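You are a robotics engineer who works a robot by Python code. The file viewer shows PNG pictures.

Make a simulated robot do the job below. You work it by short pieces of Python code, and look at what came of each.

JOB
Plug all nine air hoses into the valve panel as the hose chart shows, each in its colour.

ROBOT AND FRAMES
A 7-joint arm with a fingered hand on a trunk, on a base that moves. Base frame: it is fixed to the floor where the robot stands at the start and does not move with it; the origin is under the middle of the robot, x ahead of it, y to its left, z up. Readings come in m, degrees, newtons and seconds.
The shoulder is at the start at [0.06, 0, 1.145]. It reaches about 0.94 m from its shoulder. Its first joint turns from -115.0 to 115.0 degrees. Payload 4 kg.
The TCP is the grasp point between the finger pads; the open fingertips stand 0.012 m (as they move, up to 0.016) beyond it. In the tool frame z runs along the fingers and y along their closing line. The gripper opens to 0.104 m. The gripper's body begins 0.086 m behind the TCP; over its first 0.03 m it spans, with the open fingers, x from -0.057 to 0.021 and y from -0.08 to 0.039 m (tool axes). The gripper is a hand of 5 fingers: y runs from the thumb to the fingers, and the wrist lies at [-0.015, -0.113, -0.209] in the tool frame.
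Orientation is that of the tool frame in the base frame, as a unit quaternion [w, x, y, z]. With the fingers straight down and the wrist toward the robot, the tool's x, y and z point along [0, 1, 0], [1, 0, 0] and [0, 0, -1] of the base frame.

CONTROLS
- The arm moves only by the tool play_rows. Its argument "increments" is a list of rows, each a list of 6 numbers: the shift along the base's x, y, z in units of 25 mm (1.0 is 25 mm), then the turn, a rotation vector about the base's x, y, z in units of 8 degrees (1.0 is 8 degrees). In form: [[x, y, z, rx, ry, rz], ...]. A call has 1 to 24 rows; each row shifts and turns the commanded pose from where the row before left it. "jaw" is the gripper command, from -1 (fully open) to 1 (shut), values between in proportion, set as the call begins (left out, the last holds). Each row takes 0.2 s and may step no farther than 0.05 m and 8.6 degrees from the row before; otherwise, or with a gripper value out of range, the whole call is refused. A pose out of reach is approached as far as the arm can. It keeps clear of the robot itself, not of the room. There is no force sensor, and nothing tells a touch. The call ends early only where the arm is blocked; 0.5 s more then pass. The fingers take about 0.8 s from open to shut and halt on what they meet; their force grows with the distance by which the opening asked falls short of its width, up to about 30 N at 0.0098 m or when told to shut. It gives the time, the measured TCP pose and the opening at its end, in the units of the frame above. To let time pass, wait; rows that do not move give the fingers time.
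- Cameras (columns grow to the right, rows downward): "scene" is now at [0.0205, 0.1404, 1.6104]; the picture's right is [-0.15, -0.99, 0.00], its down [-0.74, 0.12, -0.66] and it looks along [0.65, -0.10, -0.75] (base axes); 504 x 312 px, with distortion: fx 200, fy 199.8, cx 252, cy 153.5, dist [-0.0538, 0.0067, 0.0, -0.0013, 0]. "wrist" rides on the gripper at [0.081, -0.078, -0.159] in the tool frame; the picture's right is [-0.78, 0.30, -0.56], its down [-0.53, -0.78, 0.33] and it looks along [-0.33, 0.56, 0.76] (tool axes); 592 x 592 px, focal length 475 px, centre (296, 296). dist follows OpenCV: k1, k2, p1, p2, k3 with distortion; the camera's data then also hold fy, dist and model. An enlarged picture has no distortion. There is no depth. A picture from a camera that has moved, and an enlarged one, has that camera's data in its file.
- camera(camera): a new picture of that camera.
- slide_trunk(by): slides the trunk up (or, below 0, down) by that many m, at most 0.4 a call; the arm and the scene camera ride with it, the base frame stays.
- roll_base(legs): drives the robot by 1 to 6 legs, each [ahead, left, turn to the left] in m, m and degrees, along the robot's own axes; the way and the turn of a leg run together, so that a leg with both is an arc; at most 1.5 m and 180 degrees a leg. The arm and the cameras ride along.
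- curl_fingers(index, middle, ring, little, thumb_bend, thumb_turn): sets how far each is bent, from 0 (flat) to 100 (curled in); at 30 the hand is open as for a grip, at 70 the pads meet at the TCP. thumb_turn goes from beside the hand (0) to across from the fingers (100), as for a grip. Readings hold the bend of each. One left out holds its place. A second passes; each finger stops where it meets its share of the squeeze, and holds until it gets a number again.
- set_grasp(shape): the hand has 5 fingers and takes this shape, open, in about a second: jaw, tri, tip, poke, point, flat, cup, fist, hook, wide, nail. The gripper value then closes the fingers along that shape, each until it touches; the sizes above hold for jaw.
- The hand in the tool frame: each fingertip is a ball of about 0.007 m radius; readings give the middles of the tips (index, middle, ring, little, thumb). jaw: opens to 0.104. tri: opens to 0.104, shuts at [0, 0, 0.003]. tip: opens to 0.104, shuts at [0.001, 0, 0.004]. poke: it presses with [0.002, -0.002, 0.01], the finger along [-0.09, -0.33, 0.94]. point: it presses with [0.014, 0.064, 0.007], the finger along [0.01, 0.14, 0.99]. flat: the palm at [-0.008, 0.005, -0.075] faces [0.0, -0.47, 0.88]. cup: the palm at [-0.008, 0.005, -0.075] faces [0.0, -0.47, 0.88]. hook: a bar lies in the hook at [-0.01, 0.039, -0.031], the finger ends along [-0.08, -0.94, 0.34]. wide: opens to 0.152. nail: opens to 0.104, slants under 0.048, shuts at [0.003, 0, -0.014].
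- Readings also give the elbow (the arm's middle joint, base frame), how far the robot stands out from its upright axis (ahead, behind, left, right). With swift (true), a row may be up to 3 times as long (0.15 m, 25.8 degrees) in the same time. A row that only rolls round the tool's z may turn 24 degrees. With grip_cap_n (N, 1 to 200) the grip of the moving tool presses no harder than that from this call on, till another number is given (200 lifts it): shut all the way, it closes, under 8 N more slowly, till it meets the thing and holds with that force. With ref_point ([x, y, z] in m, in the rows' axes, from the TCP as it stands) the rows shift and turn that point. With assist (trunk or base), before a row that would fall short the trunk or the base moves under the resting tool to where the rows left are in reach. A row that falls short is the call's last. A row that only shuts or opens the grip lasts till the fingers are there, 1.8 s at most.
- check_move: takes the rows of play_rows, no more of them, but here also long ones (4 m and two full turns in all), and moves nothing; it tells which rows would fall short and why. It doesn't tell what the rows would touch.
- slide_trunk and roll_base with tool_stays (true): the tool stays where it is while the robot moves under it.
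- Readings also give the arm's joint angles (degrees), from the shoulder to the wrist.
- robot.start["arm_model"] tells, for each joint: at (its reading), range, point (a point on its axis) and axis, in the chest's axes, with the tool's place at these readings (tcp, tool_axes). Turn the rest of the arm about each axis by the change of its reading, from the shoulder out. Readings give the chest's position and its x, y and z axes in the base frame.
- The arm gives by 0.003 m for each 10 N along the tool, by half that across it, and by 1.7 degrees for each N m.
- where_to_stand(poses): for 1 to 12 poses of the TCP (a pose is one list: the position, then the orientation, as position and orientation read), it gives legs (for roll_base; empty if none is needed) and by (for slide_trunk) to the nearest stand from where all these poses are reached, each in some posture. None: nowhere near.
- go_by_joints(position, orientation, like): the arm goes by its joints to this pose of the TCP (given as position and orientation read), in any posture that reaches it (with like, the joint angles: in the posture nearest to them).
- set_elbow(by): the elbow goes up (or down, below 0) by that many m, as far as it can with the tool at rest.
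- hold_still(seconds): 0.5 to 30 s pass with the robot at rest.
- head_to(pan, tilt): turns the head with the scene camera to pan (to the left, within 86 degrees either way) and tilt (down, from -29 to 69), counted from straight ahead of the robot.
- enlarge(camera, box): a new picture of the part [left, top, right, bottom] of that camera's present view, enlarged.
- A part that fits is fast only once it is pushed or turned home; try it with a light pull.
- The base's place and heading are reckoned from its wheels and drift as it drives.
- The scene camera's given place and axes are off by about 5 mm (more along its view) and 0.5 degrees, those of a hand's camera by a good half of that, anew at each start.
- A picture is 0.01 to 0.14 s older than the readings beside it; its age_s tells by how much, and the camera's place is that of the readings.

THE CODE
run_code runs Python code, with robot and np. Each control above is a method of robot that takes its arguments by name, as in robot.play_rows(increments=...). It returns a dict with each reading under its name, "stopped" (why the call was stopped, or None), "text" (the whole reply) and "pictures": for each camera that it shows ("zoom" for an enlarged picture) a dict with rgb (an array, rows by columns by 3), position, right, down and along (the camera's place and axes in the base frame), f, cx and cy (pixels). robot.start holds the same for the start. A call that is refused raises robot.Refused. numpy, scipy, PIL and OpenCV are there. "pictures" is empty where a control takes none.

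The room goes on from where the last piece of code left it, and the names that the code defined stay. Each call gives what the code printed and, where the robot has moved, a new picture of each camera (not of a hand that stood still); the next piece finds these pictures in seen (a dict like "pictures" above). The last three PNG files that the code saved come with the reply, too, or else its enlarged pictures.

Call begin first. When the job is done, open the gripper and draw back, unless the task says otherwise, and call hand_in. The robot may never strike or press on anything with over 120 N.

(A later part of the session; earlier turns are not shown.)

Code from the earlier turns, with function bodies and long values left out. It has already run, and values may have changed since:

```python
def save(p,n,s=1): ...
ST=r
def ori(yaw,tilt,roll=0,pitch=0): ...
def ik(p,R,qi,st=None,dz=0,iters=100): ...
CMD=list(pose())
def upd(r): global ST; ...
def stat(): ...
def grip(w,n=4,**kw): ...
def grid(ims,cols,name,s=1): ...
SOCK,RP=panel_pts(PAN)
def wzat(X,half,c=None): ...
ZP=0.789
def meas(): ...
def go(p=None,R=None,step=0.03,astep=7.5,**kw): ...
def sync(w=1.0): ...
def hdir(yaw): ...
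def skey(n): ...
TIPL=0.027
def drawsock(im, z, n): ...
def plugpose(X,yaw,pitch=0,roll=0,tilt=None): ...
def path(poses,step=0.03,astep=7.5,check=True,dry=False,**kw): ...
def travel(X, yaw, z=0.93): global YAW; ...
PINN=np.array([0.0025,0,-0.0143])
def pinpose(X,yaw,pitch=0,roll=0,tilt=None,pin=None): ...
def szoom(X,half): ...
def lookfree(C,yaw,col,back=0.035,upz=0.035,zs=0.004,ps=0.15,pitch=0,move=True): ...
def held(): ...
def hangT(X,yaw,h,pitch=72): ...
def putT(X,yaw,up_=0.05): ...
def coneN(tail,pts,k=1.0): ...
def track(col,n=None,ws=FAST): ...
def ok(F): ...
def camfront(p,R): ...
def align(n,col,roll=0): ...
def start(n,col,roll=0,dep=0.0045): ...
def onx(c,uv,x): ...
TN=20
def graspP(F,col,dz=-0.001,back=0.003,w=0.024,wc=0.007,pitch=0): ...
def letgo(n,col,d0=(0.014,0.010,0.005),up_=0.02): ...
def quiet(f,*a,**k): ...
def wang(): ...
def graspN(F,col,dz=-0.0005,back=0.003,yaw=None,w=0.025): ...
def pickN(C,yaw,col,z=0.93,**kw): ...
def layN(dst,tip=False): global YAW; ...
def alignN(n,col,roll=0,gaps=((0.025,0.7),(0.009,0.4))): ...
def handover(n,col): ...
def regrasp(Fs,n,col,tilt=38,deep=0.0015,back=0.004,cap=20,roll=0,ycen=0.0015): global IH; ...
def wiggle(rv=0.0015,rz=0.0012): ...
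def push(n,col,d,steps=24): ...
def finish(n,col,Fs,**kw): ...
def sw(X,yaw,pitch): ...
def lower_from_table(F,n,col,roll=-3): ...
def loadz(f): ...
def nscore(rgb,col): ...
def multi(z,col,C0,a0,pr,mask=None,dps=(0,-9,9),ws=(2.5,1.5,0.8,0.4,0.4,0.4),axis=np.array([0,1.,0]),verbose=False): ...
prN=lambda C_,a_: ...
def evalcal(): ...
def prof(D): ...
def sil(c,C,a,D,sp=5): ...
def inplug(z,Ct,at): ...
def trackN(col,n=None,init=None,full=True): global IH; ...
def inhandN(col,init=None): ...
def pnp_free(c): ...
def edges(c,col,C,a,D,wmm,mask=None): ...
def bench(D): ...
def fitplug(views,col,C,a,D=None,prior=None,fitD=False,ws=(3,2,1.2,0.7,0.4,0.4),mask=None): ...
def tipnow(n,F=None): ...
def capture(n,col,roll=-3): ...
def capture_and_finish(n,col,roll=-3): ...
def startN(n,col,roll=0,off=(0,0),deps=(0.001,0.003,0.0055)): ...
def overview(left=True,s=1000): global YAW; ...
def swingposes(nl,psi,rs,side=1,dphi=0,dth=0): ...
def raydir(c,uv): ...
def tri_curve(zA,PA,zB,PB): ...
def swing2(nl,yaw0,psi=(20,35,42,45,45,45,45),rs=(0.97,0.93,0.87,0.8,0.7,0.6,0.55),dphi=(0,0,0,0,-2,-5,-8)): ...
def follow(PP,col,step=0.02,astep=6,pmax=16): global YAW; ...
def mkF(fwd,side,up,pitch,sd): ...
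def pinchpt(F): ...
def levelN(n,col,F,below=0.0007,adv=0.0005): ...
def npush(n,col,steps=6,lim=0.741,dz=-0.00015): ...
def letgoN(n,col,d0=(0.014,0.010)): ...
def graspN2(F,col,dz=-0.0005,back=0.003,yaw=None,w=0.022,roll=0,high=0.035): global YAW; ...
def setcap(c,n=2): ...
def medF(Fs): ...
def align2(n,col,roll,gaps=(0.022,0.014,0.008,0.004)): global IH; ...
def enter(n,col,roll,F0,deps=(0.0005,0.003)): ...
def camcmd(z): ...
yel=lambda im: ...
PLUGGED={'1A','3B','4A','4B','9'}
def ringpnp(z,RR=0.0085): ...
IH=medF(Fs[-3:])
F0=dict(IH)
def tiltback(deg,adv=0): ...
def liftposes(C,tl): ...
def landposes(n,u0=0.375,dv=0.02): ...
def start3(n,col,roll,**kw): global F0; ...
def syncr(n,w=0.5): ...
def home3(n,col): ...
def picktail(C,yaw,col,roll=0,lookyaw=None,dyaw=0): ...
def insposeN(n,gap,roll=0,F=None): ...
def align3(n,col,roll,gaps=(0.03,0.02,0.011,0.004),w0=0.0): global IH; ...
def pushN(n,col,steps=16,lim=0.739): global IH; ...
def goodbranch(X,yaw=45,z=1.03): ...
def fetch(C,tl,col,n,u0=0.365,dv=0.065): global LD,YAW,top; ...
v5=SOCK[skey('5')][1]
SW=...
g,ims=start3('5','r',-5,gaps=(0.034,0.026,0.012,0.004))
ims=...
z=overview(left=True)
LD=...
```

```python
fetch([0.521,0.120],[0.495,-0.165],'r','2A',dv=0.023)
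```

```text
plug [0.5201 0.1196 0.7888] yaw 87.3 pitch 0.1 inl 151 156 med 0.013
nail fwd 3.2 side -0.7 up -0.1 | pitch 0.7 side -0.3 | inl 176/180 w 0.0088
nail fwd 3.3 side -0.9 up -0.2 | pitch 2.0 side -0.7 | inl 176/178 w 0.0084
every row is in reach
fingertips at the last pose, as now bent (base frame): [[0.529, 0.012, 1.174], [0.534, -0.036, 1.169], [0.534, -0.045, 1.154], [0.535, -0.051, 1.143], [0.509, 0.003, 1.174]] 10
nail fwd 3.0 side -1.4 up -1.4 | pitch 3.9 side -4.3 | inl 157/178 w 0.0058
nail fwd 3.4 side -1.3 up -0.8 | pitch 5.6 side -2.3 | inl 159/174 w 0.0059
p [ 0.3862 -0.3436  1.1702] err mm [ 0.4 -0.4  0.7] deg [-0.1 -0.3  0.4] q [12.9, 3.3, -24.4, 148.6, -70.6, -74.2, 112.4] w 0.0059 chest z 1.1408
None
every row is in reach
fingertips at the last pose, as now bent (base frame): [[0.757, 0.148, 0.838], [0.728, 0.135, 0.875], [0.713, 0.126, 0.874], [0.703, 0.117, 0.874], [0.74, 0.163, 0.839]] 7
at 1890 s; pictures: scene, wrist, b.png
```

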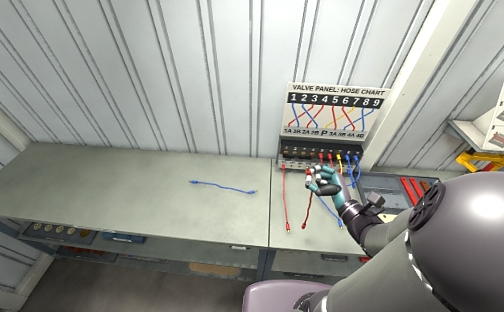

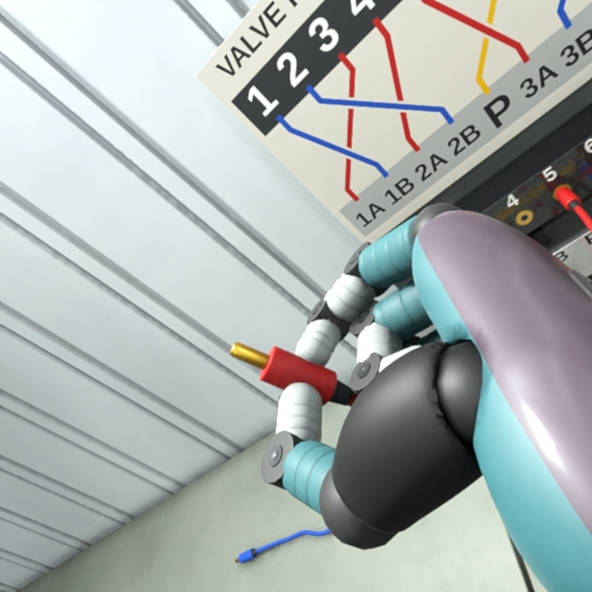

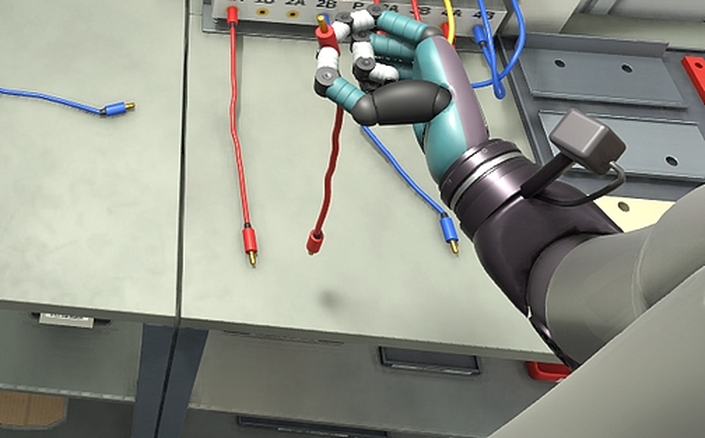

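```python
setcap(18)
path(LD[:4],step=0.02); F=trackN('r',full=False); assert held()
path(LD[4:],step=0.02); F=trackN('r'); YAW=0; print(stat())
TWU=21.5 if F['pitch']<8 else 20
syncr('2A',0.6)
g,ims=start3('2A','r',-4); print(g)
if g: Fs,ims2=home3('2A','r'); ims+=ims2
grid(ims,3,'a.png',0.5); print(stat())
```

```text
nail fwd 3.7 side -1.2 up -1.1 | pitch 6.2 side -1.3 | inl 158/178 w 0.0067
nail fwd 3.6 side -1.1 up -1.3 | pitch 7.0 side -3.2 | inl 155/178 w 0.0067
p [ 0.6482 -0.4095  0.8221] err mm [-0.7  0.2 -2.2] deg [0.2 0.  0. ] q [-12.6, 63.2, -5.4, 82.6, 115.2, -39.8, -18.0] w 0.0067 chest z 1.1419
None
  rings ['1B', '2A'] pinch corr [-0.1 -0.8  0.5]
  rings ['1B'] pinch corr [-0.5  0.4 -0.2]
nail fwd 3.6 side -1.2 up -1.2 | pitch 6.9 side -3.4 | inl 155/178 w 0.0066
  tip rel socket u -30.5 v 0.5 z -0.2 | yaw 0.3 pitch 8.4
  rings ['2', '3'] pinch corr [ 0.6 -0.1  1.1]
nail fwd 3.6 side -1.2 up -1.2 | pitch 6.8 side -3.4 | inl 154/178 w 0.0066
  tip rel socket u -19.4 v -0.1 z 1.1 | yaw -0.0 pitch 8.3
  rings ['2', '3'] pinch corr [-0.5  0.2 -0.3]
nail fwd 3.6 side -1.2 up -1.1 | pitch 6.9 side -3.5 | inl 153/178 w 0.0066
  tip rel socket u -11.5 v 0.2 z -0.2 | yaw 0.0 pitch 8.4
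nail fwd 3.5 side -1.1 up -1.4 | pitch 7.7 side -3.8 | inl 156/178 w 0.0066
  tip rel socket u -4.1 v 0.1 z 0.1 | yaw 0.4 pitch 9.2
use fwd 3.6 up -1.2 pitch 6.9 side -3.5 camfront at 3mm 0.729
nail fwd 3.7 side -0.6 up -2.1 | pitch 11.4 side -4.6 | inl 104/124 w 0.0066
  cmd 0.5 depth [1.  0.6 1. ] lag [ 0.7  0.5 -0.1]
nail fwd 3.2 side -0.8 up -2.1 | pitch 10.3 side -5.7 | inl 107/126 w 0.0067
  cmd 3.0 depth [ 1.4  1.5 -0.2] lag [-1.   0.8 -0.7]
False
p [ 0.6846 -0.4158  0.8195] err mm [-0.7 -0.2 -0.8] deg [ 0.   0.1 -0. ] q [-10.9, 69.7, -2.5, 68.5, 120.2, -50.6, -25.5] w 0.0067 chest z 1.1419
None
at 1907 s; pictures: scene, wrist, a.png
```

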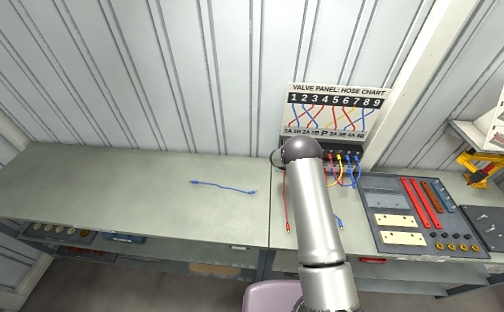

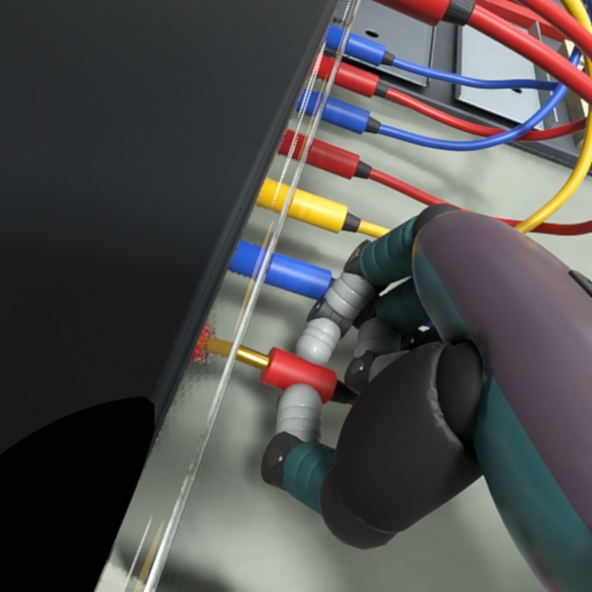

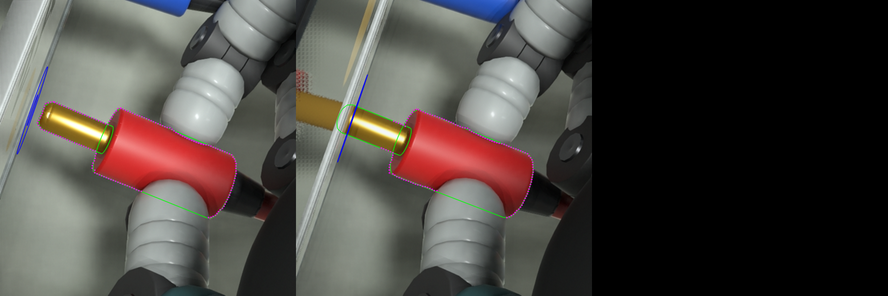

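```python
ims=[levelN('2A','r',F0,adv=0.0012,below=0.0003)]; tiltback(5.5,0.0005); F=trackN('r','2A'); e,lag=tipnow('2A'); print(e,lag); ims.append(drawsock(F['im'],F['views'][0],'2A'))
if e[0]>2.3:
    setcap(30,3); im2,g=pushN('2A','r',steps=26,lim=0.73); print(g); ims+=im2[-2:]
    if g:
        PLUGGED.add('2A'); Fs=letgoN('2A','r',d0=(0.014,)); ims.append(Fs['im'])
        go(CMD[0]+[-0.02,0.02,0.04]); go(CMD[0]+[-0.03,0.03,0.12]); YAW=0
        z=overview(left=False)
grid(ims,3,'c.png',0.5)
```

```text
pinch off axis v -0.0 z -4.4
nail fwd 2.6 side -0.5 up -3.1 | pitch 0.7 side -5.6 | inl 106/126 w 0.0066
  depth [ 3.7  0.4 -1. ] lag [ 0.3  0.4 -0.2] world pitch 2.1 yaw 1.7
nail fwd 2.6 side -1.1 up -2.2 | pitch -5.9 side -5.3 | inl 117/139 w 0.0063
[ 3.9733  0.6326 -0.525 ] [-0.0591  0.2313 -0.3129]
4.3/1.1[f2.5 u-2.2 p-6 s-4] 7.4/-0.5[f2.5 u-2.2 p-6 s-4] 7.9/0.4[f2.4 u-2.2 p-5 s-4] 8.3/0.9[f1.8 u-2.6 p-5 s-5] 8.3/2.1[f1.5 u-2.4 p-5 s-6] 7.9/3.6[f1.1 u-2.4 p-5 s-6] w8.1/3.7[f1.4 u-2.4 p-5 s-5] 9.3/4.0[f1.3 u-2.4 p-5 s-5] w10.6/2.7[f1.5 u-2.2 p-5 s-5] 12.6/2.4[f1.6 u-2.0 p-5 s-5] ?13.7/2.7[f1.6 u-2.0 p-5 s-5] t14.1/3.9[f1.7 u-1.8 p-7 s-4] 14.0/5.3[f1.6 u-1.7 p-6 s-4]
True
2A depth 13.7 v 0.2 z 0.6 yaw 1.0 pitch 2.4 inl 88/90
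at 1937 s; pictures: scene, wrist, a.png, c.png
```

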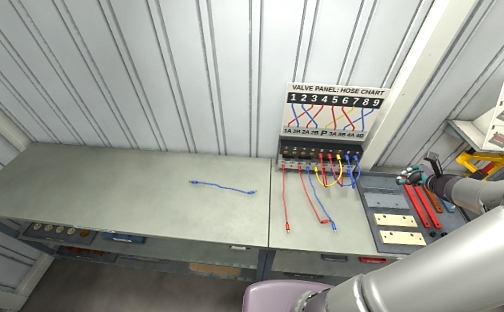

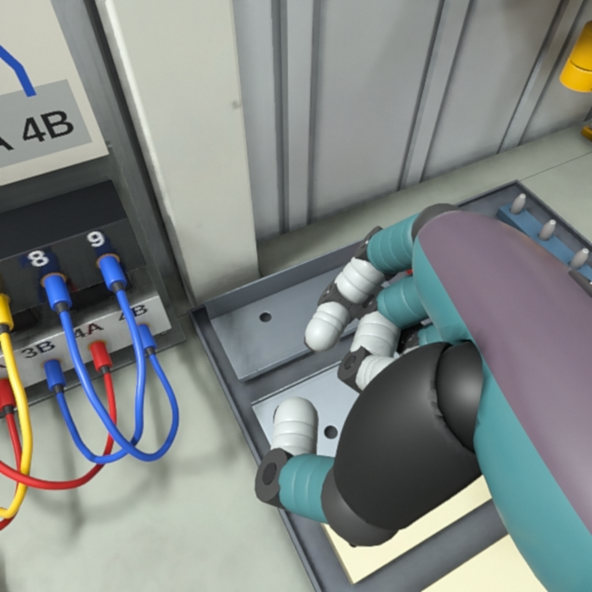

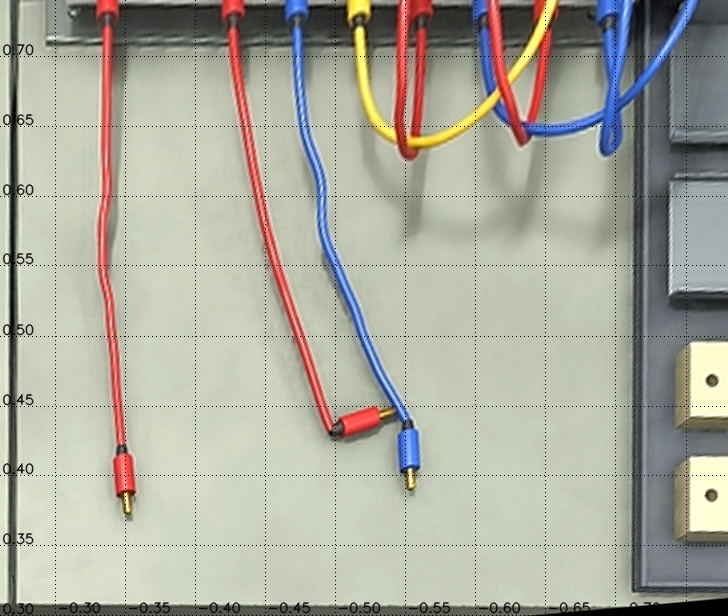

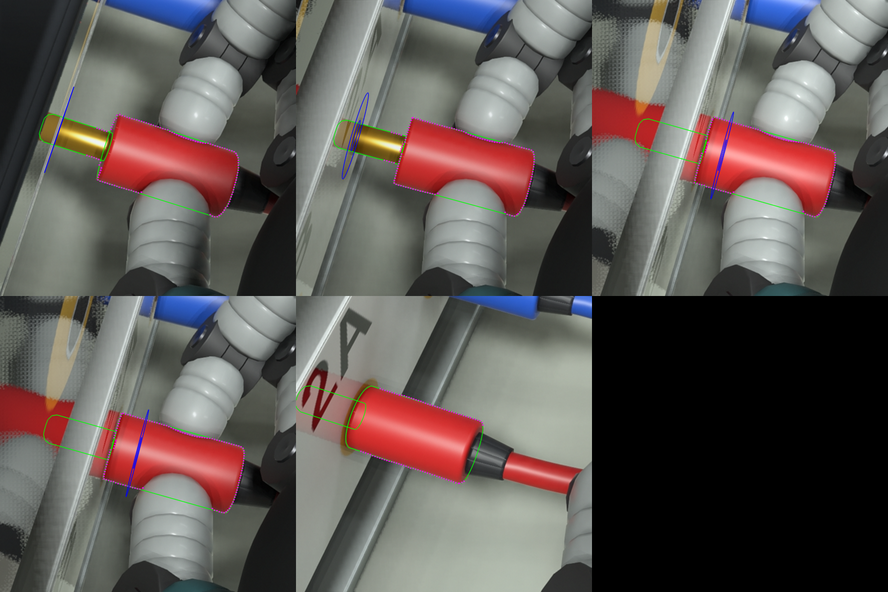

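```python
def revpick(C,pyaw,col,roll=-2):
    global YAW
    C=np.array([C[0],C[1],ZP]); hy=(pyaw-180+90)%360-90
    travel(C-hdir(hy)*0.04,hy,z=0.93); go(*plugpose(C-hdir(hy)*0.04+[0,0,0.045],hy,tilt=25))
    F=lookfree(C,hy+180,col,zs=0.001,move=False); assert F['inl']>90
    yw=F['yaw']-180; R=ori(yw,TN,roll=roll); G=F['C'].copy(); G[2]=max(G[2],ZP)+0.0003
    grip(0.022,n=2,grip_cap_n=200); go(G+[0,0,0.03]-R@PINN,R); sync(0.5); go(G+[0,0,0.008]-R@PINN,R,step=0.01); go(G+[0,0,-0.0005]-R@PINN,R,step=0.005); print((meas()[1]-CMD[0])*1e3)
    setcap(6,5); go(CMD[0]+[0,0,0.012]+hdir(yw)*0.004,step=0.008); setcap(14); z1=wzat(G+[0,0,0.015],90); print(ST['grip_width']); YAW=yw
    return F,z1
goodbranch([0.47,-0.52],60)
F,z1=revpick([0.44,-0.519],-75,'r'); grid([F['im'],z1['rgb']],2,'a.png',0.5); print(stat())
```

```text
plug [ 0.4388 -0.5145  0.7889] yaw 287.7 pitch -0.1 inl 162 169 med 0.011
[ 0.1754 -0.5833  0.9503]
0.0078
p [ 0.4365 -0.5069  0.7857] err mm [-0.8  1.2 -0.8] deg [ 0.  -0.3  0.1] q [68.4, 68.8, 34.1, 105.3, -139.2, -18.2, 75.1] w 0.0078 chest z 1.1415
None
at 1950 s; pictures: scene, wrist, a.png
```

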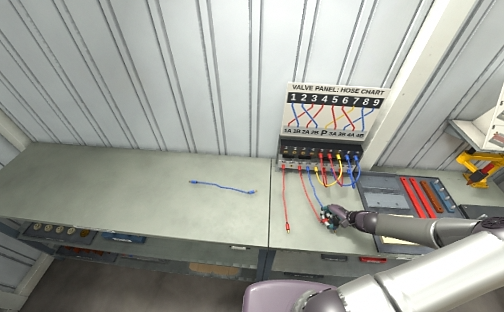

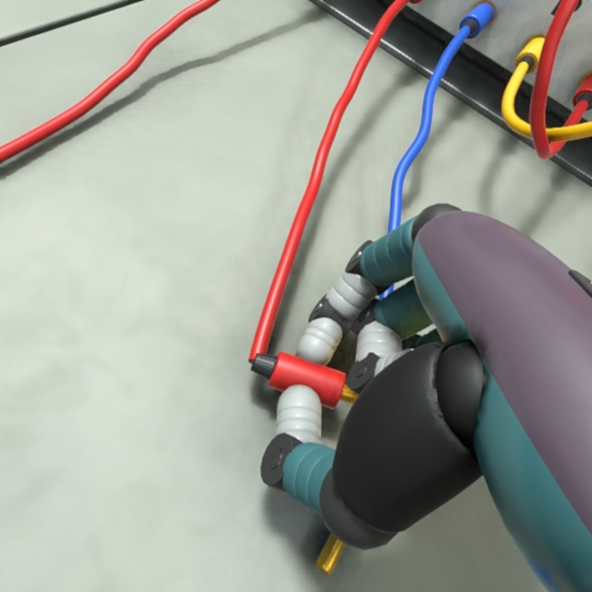

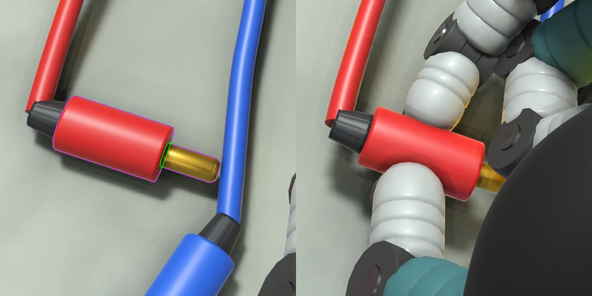

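```python
def revturn(c0,c1,y0,y1):
    global YAW
    n=int(np.ceil(abs(y1-y0)/22)); P=[]
    for i in range(1,n+1):
        s=i/n; y=y0+(y1-y0)*s; c=np.r_[np.array(c0)*(1-s)+np.array(c1)*s,0.812]; P.append(pinpose(c-0.022*hdir(y),y))
    P.append(pinpose(np.r_[c1,ZP+0.0005]-0.022*hdir(y1),y1)); path(P,step=0.012); YAW=y1
    print(ST['grip_width']); upd(robot.hold_still(seconds=0.5)); grip(0.024,n=3,grip_cap_n=200); go(CMD[0]+[0,0,0.015],step=0.008); go(CMD[0]+[0,0,0.1])
revturn([0.430,-0.485],[0.424,-0.442],YAW,-40)
goodbranch([0.47,-0.45]); z=overview(left=False)
```

```text
0.0073
at 1970 s; pictures: scene, wrist, a.png
```

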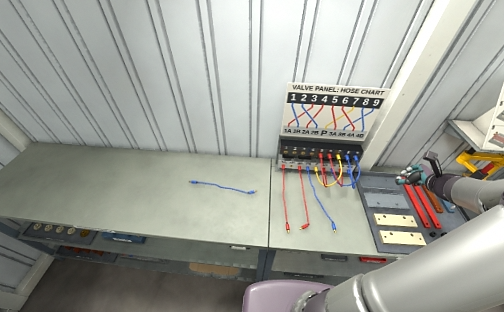

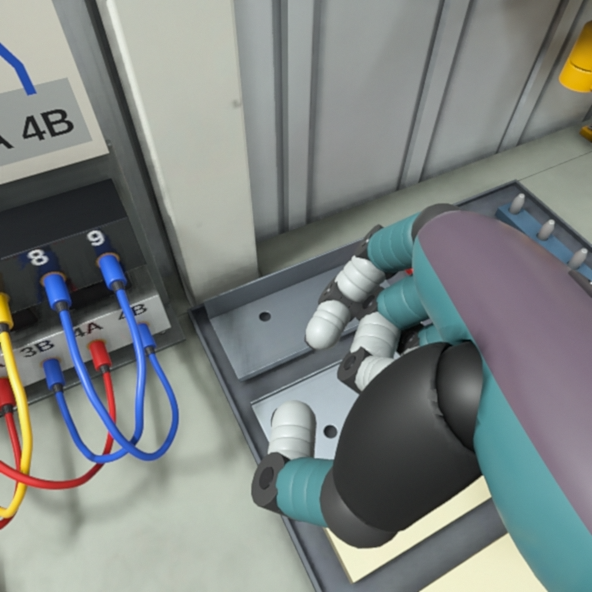

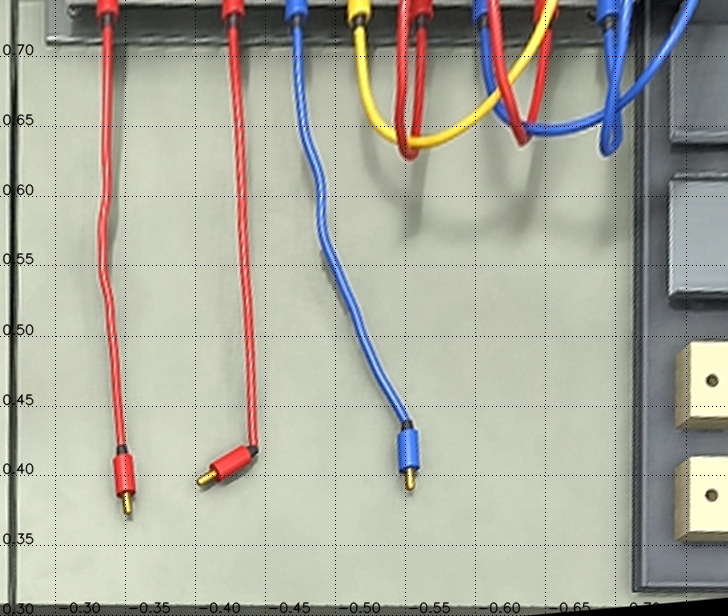

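```python
F,F2=picktail([0.409,-0.426],120,'r'); print(stat())
assert F2['pitch']<8, 'tilted'
setcap(18); v4=SOCK[skey('4')][1]
SW=[pinpose([0.41,-0.415,0.84],121,pitch=2)]+swing2('2A',122,psi=(28,40,46,48,48,48,48))
ims,g=follow(SW,'r'); print(stat())
if g:
    ims2,g=follow([pinpose([0.65,-0.36,0.95],7,pitch=12),pinpose([0.65,-0.414,0.953],2,pitch=9),pinpose([0.646,v4,0.943],0,pitch=8,roll=-4)],'r',step=0.015,astep=5); ims+=ims2
z=szoom([0.6,-0.48,0.88],55); save(z,'b.png',1.5); grid(ims[-6:],6,'a.png',0.3)
```

```text
plug [ 0.4092 -0.4236  0.7889] yaw 121.0 pitch -0.2 inl 143 151 med 0.012
lag [-0.6  0.1 -0.2] [0.7 0.7 1. ]
nail fwd 3.2 side -1.2 up -0.9 | pitch 0.2 side -3.1 | inl 177/180 w 0.0075
nail fwd 3.3 side -1.1 up -1.1 | pitch 1.1 side -3.2 | inl 174/178 w 0.0074
p [ 0.4096 -0.4226  0.7894] err mm [ 0.2  1.5 -0.7] deg [-0.3 -0.  -0. ] q [58.6, 65.6, 32.0, 112.2, -135.8, -17.1, 69.3] w 0.0074 chest z 1.1435
None
nail fwd 3.5 side -1.4 up -0.4 | pitch 4.7 side -10.3 | inl 157/179 w 0.0066
nail fwd 4.0 side -1.1 up -0.9 | pitch 3.4 side -2.5 | inl 158/176 w 0.0060
nail fwd 4.0 side -1.2 up -0.8 | pitch 3.2 side -2.4 | inl 162/175 w 0.0060
nail fwd 4.1 side -1.2 up -0.8 | pitch 4.0 side -2.3 | inl 158/175 w 0.0060
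nail fwd 4.3 side -1.0 up -0.9 | pitch 4.3 side -1.5 | inl 159/174 w 0.0060
nail fwd 4.6 side -0.9 up -1.5 | pitch 5.5 side 0.3 | inl 156/174 w 0.0059
nail fwd 4.0 side -0.8 up -1.7 | pitch 5.6 side -2.9 | inl 145/174 w 0.0055
nail fwd 4.2 side -0.8 up -1.7 | pitch 5.2 side -1.8 | inl 155/175 w 0.0055
p [ 0.6557 -0.3127  0.9328] err mm [-0.6  0.9 -0.4] deg [-0.2  0.4 -0. ] q [7.9, 53.2, 32.6, 98.6, 69.3, -55.1, 1.7] w 0.0055 chest z 1.1429
None
nail fwd 4.3 side -0.8 up -1.7 | pitch 5.4 side -1.9 | inl 146/173 w 0.0055
nail fwd 4.3 side -0.7 up -1.7 | pitch 4.8 side -2.1 | inl 154/172 w 0.0055
nail fwd 4.2 side -0.6 up -1.9 | pitch 3.5 side -2.0 | inl 153/174 w 0.0055
at 2000 s; pictures: scene, wrist, b.png, a.png
```

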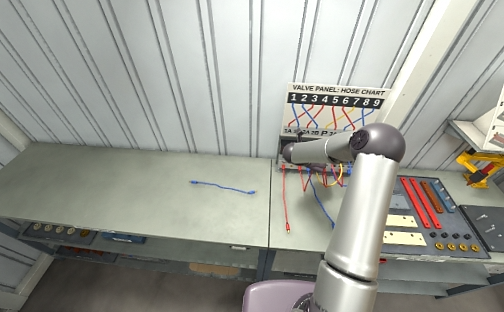

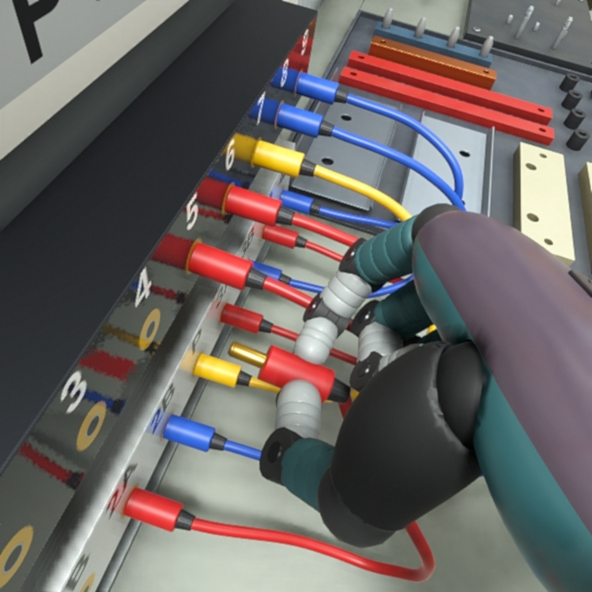

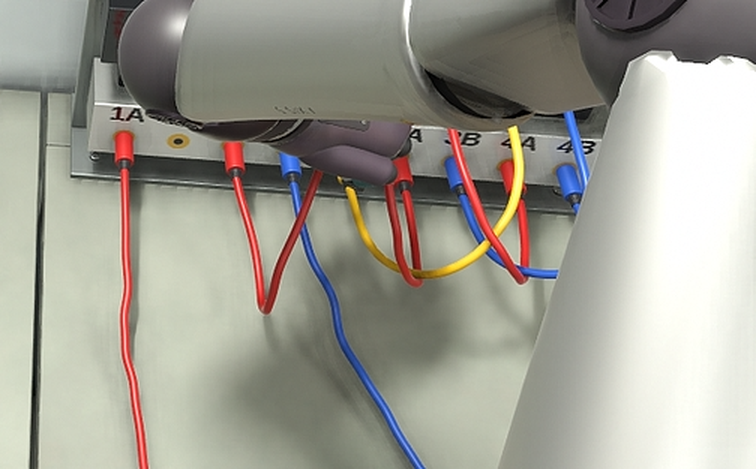

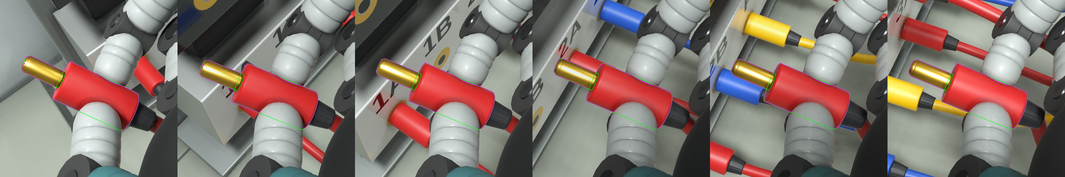

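```python
TWU=19.5; syncr('4',0.6)
g,ims=start3('4','r',-5,gaps=(0.034,0.026,0.012,0.004)); print(g)
if g: Fs,ims2=home3('4','r'); ims+=ims2
grid(ims,3,'a.png',0.5); print(stat())
```

```text
rings ['3', '4'] pinch corr [-0.8 -0.2  0.1]
  rings ['3'] pinch corr [-0.3  0.1 -0.1]
nail fwd 3.9 side -0.9 up -1.9 | pitch -1.3 side 2.6 | inl 152/173 w 0.0055
  tip rel socket u -34.6 v -2.0 z -2.1 | yaw -5.0 pitch -0.3
  rings ['3', '4'] pinch corr [ 0.6 -0.1  1.1]
nail fwd 3.5 side -0.9 up -2.1 | pitch -2.2 side 0.8 | inl 152/172 w 0.0055
  tip rel socket u -25.9 v 0.7 z 0.4 | yaw 1.7 pitch 0.7
nail fwd 3.6 side -1.0 up -1.9 | pitch -1.1 side 0.4 | inl 162/186 w 0.0055
  tip rel socket u -11.9 v 0.3 z 0.6 | yaw 0.5 pitch 1.8
nail fwd 3.5 side -0.9 up -2.2 | pitch -2.0 side 0.9 | inl 152/172 w 0.0055
  tip rel socket u -4.1 v -0.4 z -0.6 | yaw -0.6 pitch 1.1
use fwd 3.5 up -2.1 pitch -2.0 side 0.8 camfront at 3mm 0.718
nail fwd 1.4 side -1.8 up -4.9 | pitch -41.4 side -4.4 | inl 100/118 w 0.0063
  cmd 0.5 depth [ -7.6   1.3 -22.4] lag [-0.1 -0.2 -1.9]
nail fwd 1.6 side -2.2 up -4.0 | pitch -42.6 side -3.6 | inl 70/84 w 0.0063
  cmd 3.0 depth [ -5.    2.1 -21.1] lag [ 0.1  0.6 -1.2]
False
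p [ 0.6861 -0.4577  0.9233] err mm [ 0.9 -0.  -1.3] deg [-0.1  0.3  0. ] q [13.1, 59.5, 29.8, 78.1, 92.5, -64.4, -27.8] w 0.0063 chest z 1.1429
None
at 2007 s; pictures: scene, wrist, a.png
```

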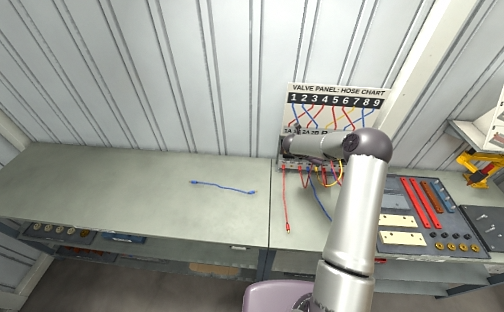

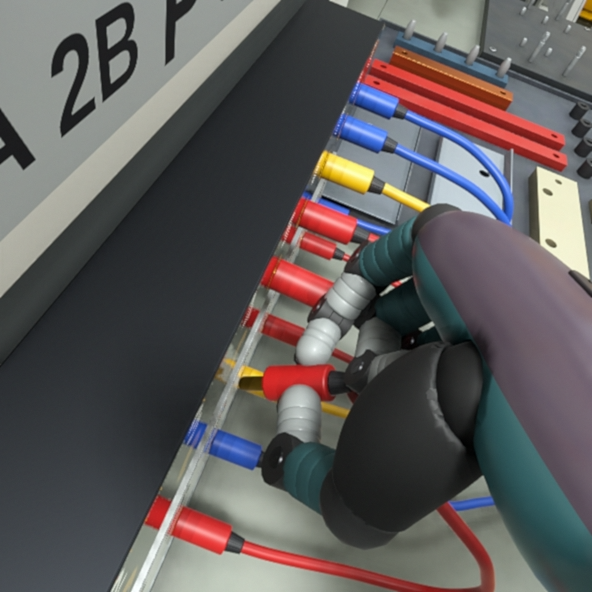

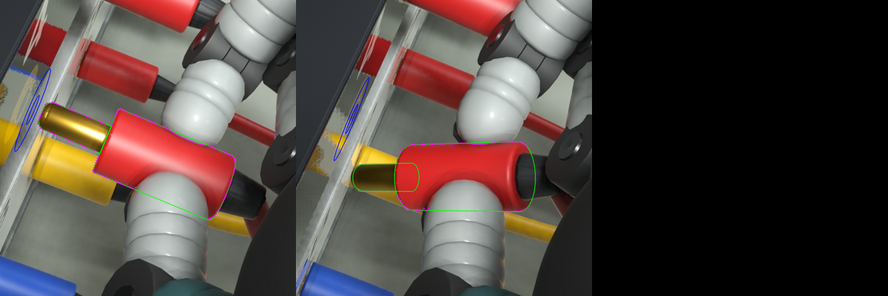

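```python
setcap(15); F=trackN('r')
path([pinpose([0.672,-0.452,0.942],0,tilt=23,roll=-4),pinpose([0.672,-0.44,0.975],0,tilt=24,roll=-2),pinpose([0.675,-0.435,1.006],0,tilt=24)],step=0.01,astep=3)
F=trackN('r'); c=sync(0.5)
tip=CMD[0]+CMD[1]@(F['C']+F['a']*TIPL); print('tip',tip.round(4),'pinch',(CMD[0]+CMD[1]@PINN).round(4)); save(F['im'],'a.png',0.7)
```

```text
nail fwd 1.3 side -1.7 up -5.5 | pitch -40.2 side -4.1 | inl 118/137 w 0.0063
nail fwd 1.4 side -1.8 up -5.4 | pitch -38.5 side -3.3 | inl 125/140 w 0.0056
tip [ 0.6988 -0.4313  0.9847] pinch [ 0.6748 -0.4346  1.0053]
at 2011 s; pictures: scene, wrist, a.png
```

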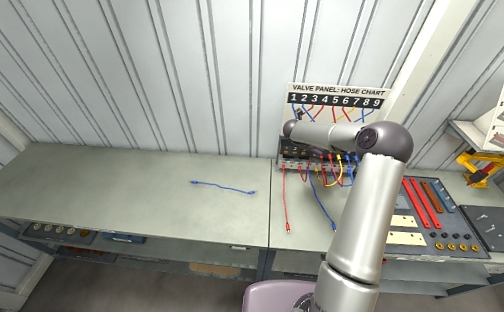

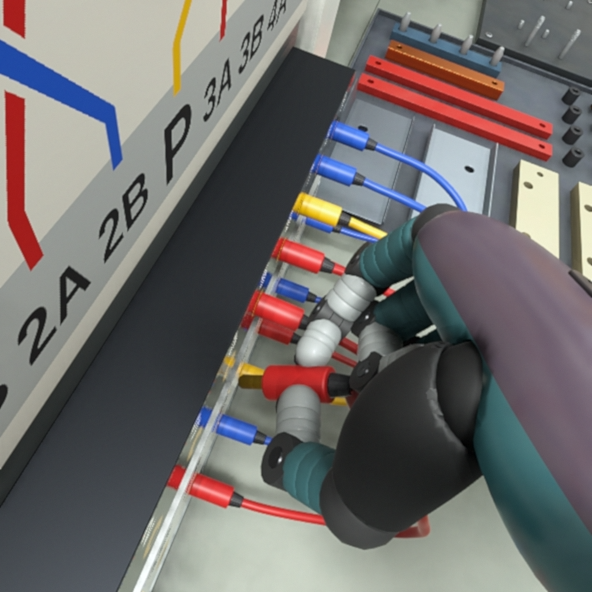

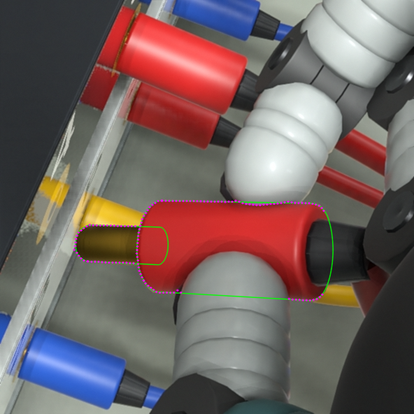

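```python
go(*pinpose([0.6915,-0.435,1.003],0,tilt=24),step=0.006); go(*pinpose([0.6915,-0.435,0.996],0,tilt=24),step=0.004); print(camfront(*CMD)); ims=[]
F=trackN('r')
for u_,z_ in ((0.691,0.992),(0.690,0.988),(0.689,0.984),(0.688,0.981),(0.688,0.978)):
    go(*pinpose([u_,-0.435,z_],0,tilt=24),step=0.002)
    G=mkF(F['fwd'],-1.5,F['up'],F['pitch']+8,F['side']); F=trackN('r',init=(G['C'],G['a'])); ims.append(F['im'])
    if not held() or F['pitch']>-4: break
grid(ims,5,'a.png',0.4)
```

```text
0.7258167131000103
nail fwd 1.4 side -1.8 up -5.6 | pitch -39.1 side -3.4 | inl 122/139 w 0.0056
nail fwd 1.4 side -1.6 up -5.4 | pitch -32.0 side -3.5 | inl 127/146 w 0.0056
nail fwd 1.6 side -1.5 up -4.8 | pitch -22.7 side -3.7 | inl 125/152 w 0.0056
nail fwd 1.5 side -1.4 up -4.3 | pitch -13.3 side -2.8 | inl 155/181 w 0.0056
nail fwd 1.6 side -1.4 up -4.0 | pitch -8.2 side -1.8 | inl 157/181 w 0.0056
nail fwd 1.7 side -1.3 up -3.6 | pitch -3.0 side -0.5 | inl 158/184 w 0.0057
at 2018 s; pictures: scene, wrist, a.png
```

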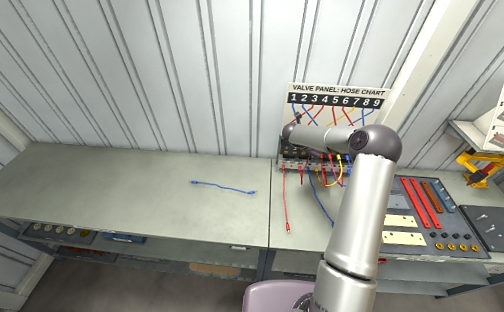

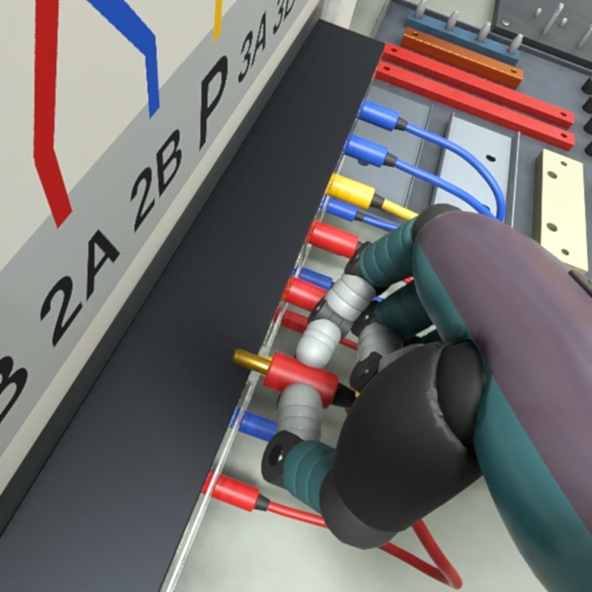

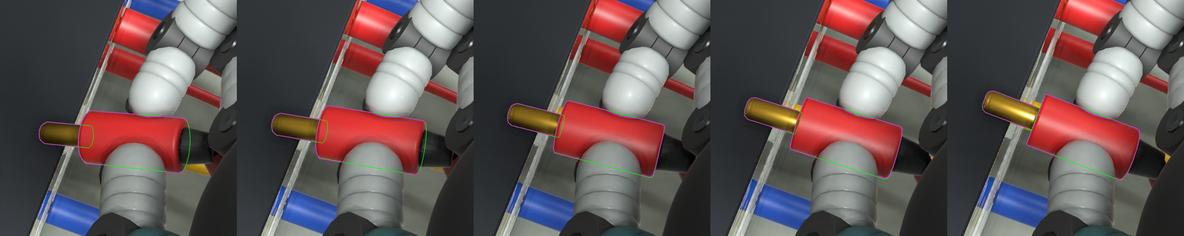

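```python
go(*pinpose([0.688,-0.435,0.9755],0,tilt=24),step=0.002); setcap(28,3); F=trackN('r')
go(*pinpose([0.686,-0.435,0.986],0,tilt=24),step=0.004); F=trackN('r')
ims,g=follow([pinpose([0.655,-0.44,0.98],0,tilt=25),pinpose([0.648,-0.452,0.955],0,tilt=25,roll=-3)],'r',step=0.008,astep=3)
def start3(n,col,roll,cap=7,**kw):
    global F0
    im0=align3(n,col,roll,**kw); F0=dict(IH)
    if cap: setcap(cap)
    e,im=enter(n,col,roll,F0); return e[0]>1.3 and np.hypot(e[1],e[2])<4,[im0,im]
if IH['pitch']>-8:
    syncr('4',0.6)
    g,ims=start3('4','r',-5,cap=None,gaps=(0.03,0.018,0.008,0.004)); print(g)
grid(ims,2,'a.png',0.6)
```

```text
nail fwd 1.7 side -1.3 up -2.9 | pitch 3.6 side 0.2 | inl 152/172 w 0.0052
nail fwd 1.8 side -1.1 up -3.0 | pitch 2.0 side -0.1 | inl 151/173 w 0.0047
nail fwd 1.8 side -1.0 up -3.2 | pitch 2.1 side -0.3 | inl 152/172 w 0.0047
nail fwd 1.8 side -1.1 up -3.2 | pitch 1.1 side -0.3 | inl 150/171 w 0.0047
  rings ['2', '3', '4'] pinch corr [-0.1 -0.1  0.1]
  rings ['3', '4'] pinch corr [0.  0.1 0.2]
nail fwd 1.7 side -1.1 up -3.4 | pitch 0.3 side -2.1 | inl 151/171 w 0.0045
  tip rel socket u -30.1 v 1.0 z -0.5 | yaw 1.8 pitch 3.1
  rings [] pinch corr [ 0. -0.  0.]
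nail fwd 1.7 side -1.1 up -3.4 | pitch 0.3 side -2.2 | inl 147/171 w 0.0045
  tip rel socket u -18.0 v 0.0 z -0.1 | yaw 0.1 pitch 3.3
nail fwd 1.6 side -1.1 up -3.5 | pitch 0.3 side -2.2 | inl 146/171 w 0.0045
  tip rel socket u -8.0 v -0.1 z -0.1 | yaw -0.0 pitch 3.4
nail fwd 1.7 side -1.1 up -3.4 | pitch 0.2 side -2.0 | inl 146/171 w 0.0045
  tip rel socket u -4.0 v 0.0 z 0.0 | yaw -0.2 pitch 3.2
use fwd 1.7 up -3.4 pitch 0.3 side -2.2 camfront at 3mm 0.724
nail fwd 1.6 side -1.0 up -3.8 | pitch 0.4 side -2.0 | inl 96/121 w 0.0045
  cmd 0.5 depth [ 1.2  0.5 -1.4] lag [ 0.8  0.8 -1.2]
nail fwd 1.4 side -1.0 up -3.8 | pitch 0.6 side -2.9 | inl 97/122 w 0.0045
  cmd 3.0 depth [ 2.4  0.4 -0.5] lag [-0.4  0.2 -0.3]
True
at 2036 s; pictures: scene, wrist, a.png
```

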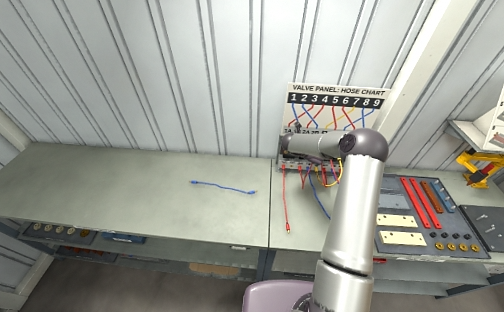

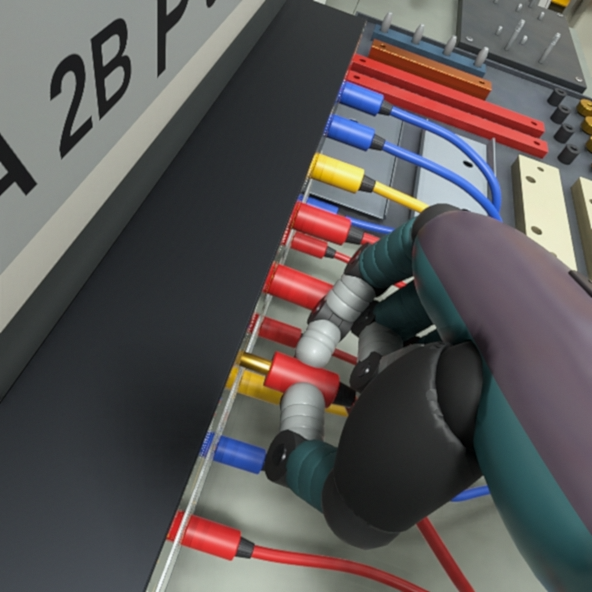

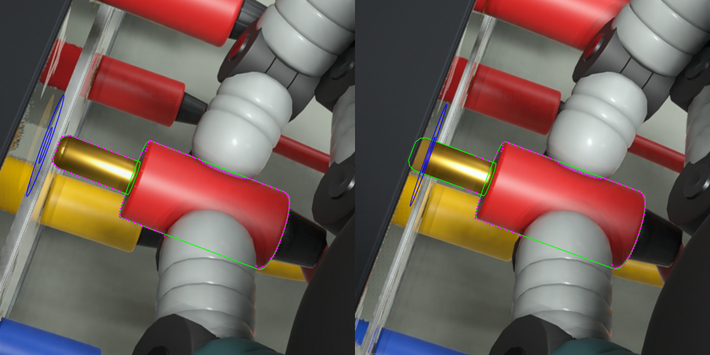

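```python
Fs,ims=home3('4','r'); grid(ims,4,'c.png',0.5); print(stat())
if Fs is not None:
    go(CMD[0]+[-0.02,0.02,0.04]); go(CMD[0]+[-0.06,0.0,0.06]); YAW=0
    z=overview(left=True)
```

```text
pinch off axis v -0.0 z -1.6
nail fwd 1.4 side -0.9 up -3.9 | pitch 0.3 side -3.0 | inl 98/122 w 0.0044
  depth [ 3.4  0.3 -1.3] lag [-0.6  0.2 -2.2] world pitch 3.2 yaw 0.8
4.7/0.9[f0.9 u-4.2 p-2 s-3] 7.4/-0.3[f0.9 u-4.1 p-2 s-3] 7.8/0.7[f0.9 u-4.3 p-2 s-3] 8.3/1.8[f0.9 u-4.2 p-2 s-3] 8.4/3.1[f0.8 u-4.2 p-2 s-3] w9.2/2.2[f0.7 u-4.2 p-2 s-2] 9.3/3.5[f0.7 u-4.1 p-2 s-2] w9.9/3.0[f0.7 u-4.1 p-2 s-2] t10.2/3.9[f0.4 u-3.5 p-5 s-2] w12.1/2.3[f0.8 u-3.4 p-5 s-1] 12.1/3.7[f0.7 u-3.4 p-5 s-1] w14.1/1.7[f0.7 u-3.6 p-5 s-1] ?14.4/3.0[f0.7 u-3.6 p-5 s-1] t14.2/4.5[f0.5 u-3.6 p-6 s-2]
4 depth 14.6 v 0.4 z 0.2 yaw -0.0 pitch 1.3 inl 85/86
p [ 0.6561 -0.4564  0.9631] err mm [ 1.  -0.6 -0. ] deg [-0.   0.  -0.1] q [18.0, 49.5, 31.5, 93.1, 86.6, -57.5, -11.8] w 0.0215 chest z 1.1431
None
at 2068 s; pictures: scene, wrist, c.png, a.png
```

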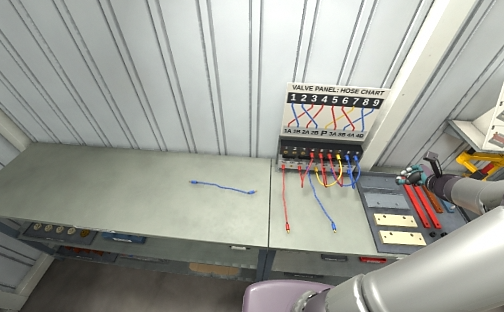

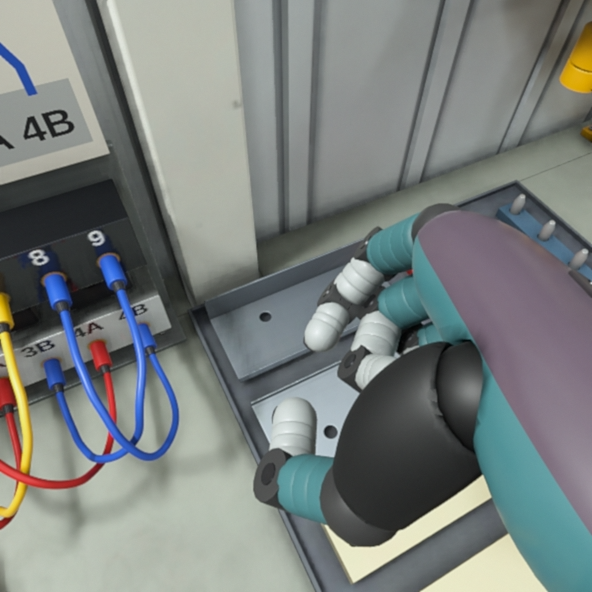

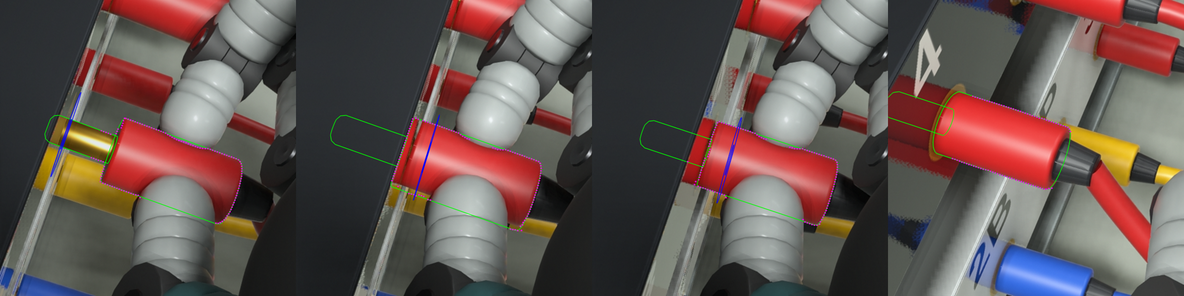

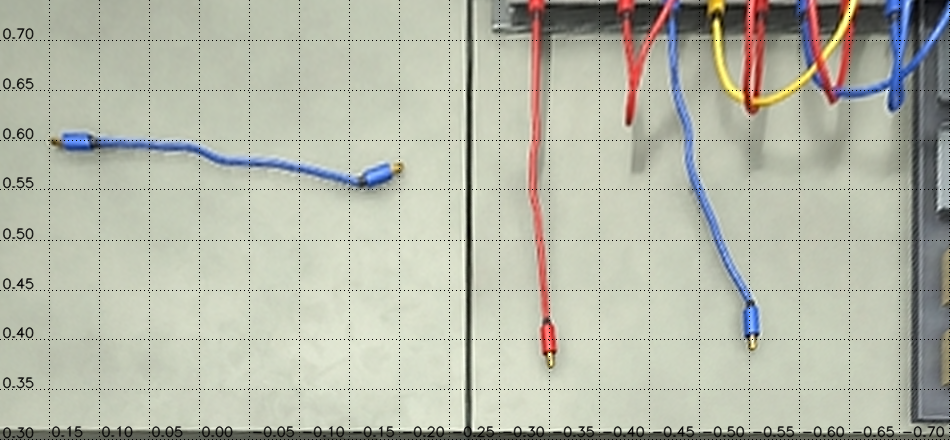

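```python
fetch([0.596,0.121],[0.557,-0.162],'b','1B',dv=-0.019)
```

```text
plug [0.5961 0.1208 0.7882] yaw 89.6 pitch -0.3 inl 153 155 med 0.013
nail fwd 3.2 side -1.6 up -0.1 | pitch -0.1 side -1.2 | inl 176/181 w 0.0091
nail fwd 3.4 side -1.6 up -0.2 | pitch 1.9 side -0.4 | inl 177/180 w 0.0090
every row is in reach
fingertips at the last pose, as now bent (base frame): [[0.53, 0.013, 1.175], [0.532, -0.035, 1.17], [0.533, -0.043, 1.154], [0.535, -0.051, 1.143], [0.508, 0.004, 1.175]] 10
nail fwd 3.8 side -1.6 up -3.6 | pitch 5.6 side -0.5 | inl 148/170 w 0.0062
nail fwd 3.8 side -1.5 up -3.6 | pitch 6.4 side -0.4 | inl 155/169 w 0.0062
p [ 0.3862 -0.3432  1.1696] err mm [0.4 0.  0.1] deg [0.2 0.  0.2] q [0.1, 3.8, -36.9, 148.7, -69.8, -74.9, 112.7] w 0.0062 chest z 1.1427
None
every row is in reach
fingertips at the last pose, as now bent (base frame): [[0.732, 0.173, 0.837], [0.705, 0.162, 0.874], [0.69, 0.151, 0.874], [0.679, 0.143, 0.875], [0.716, 0.189, 0.839]] 7
at 2096 s; pictures: scene, wrist, b.png
```

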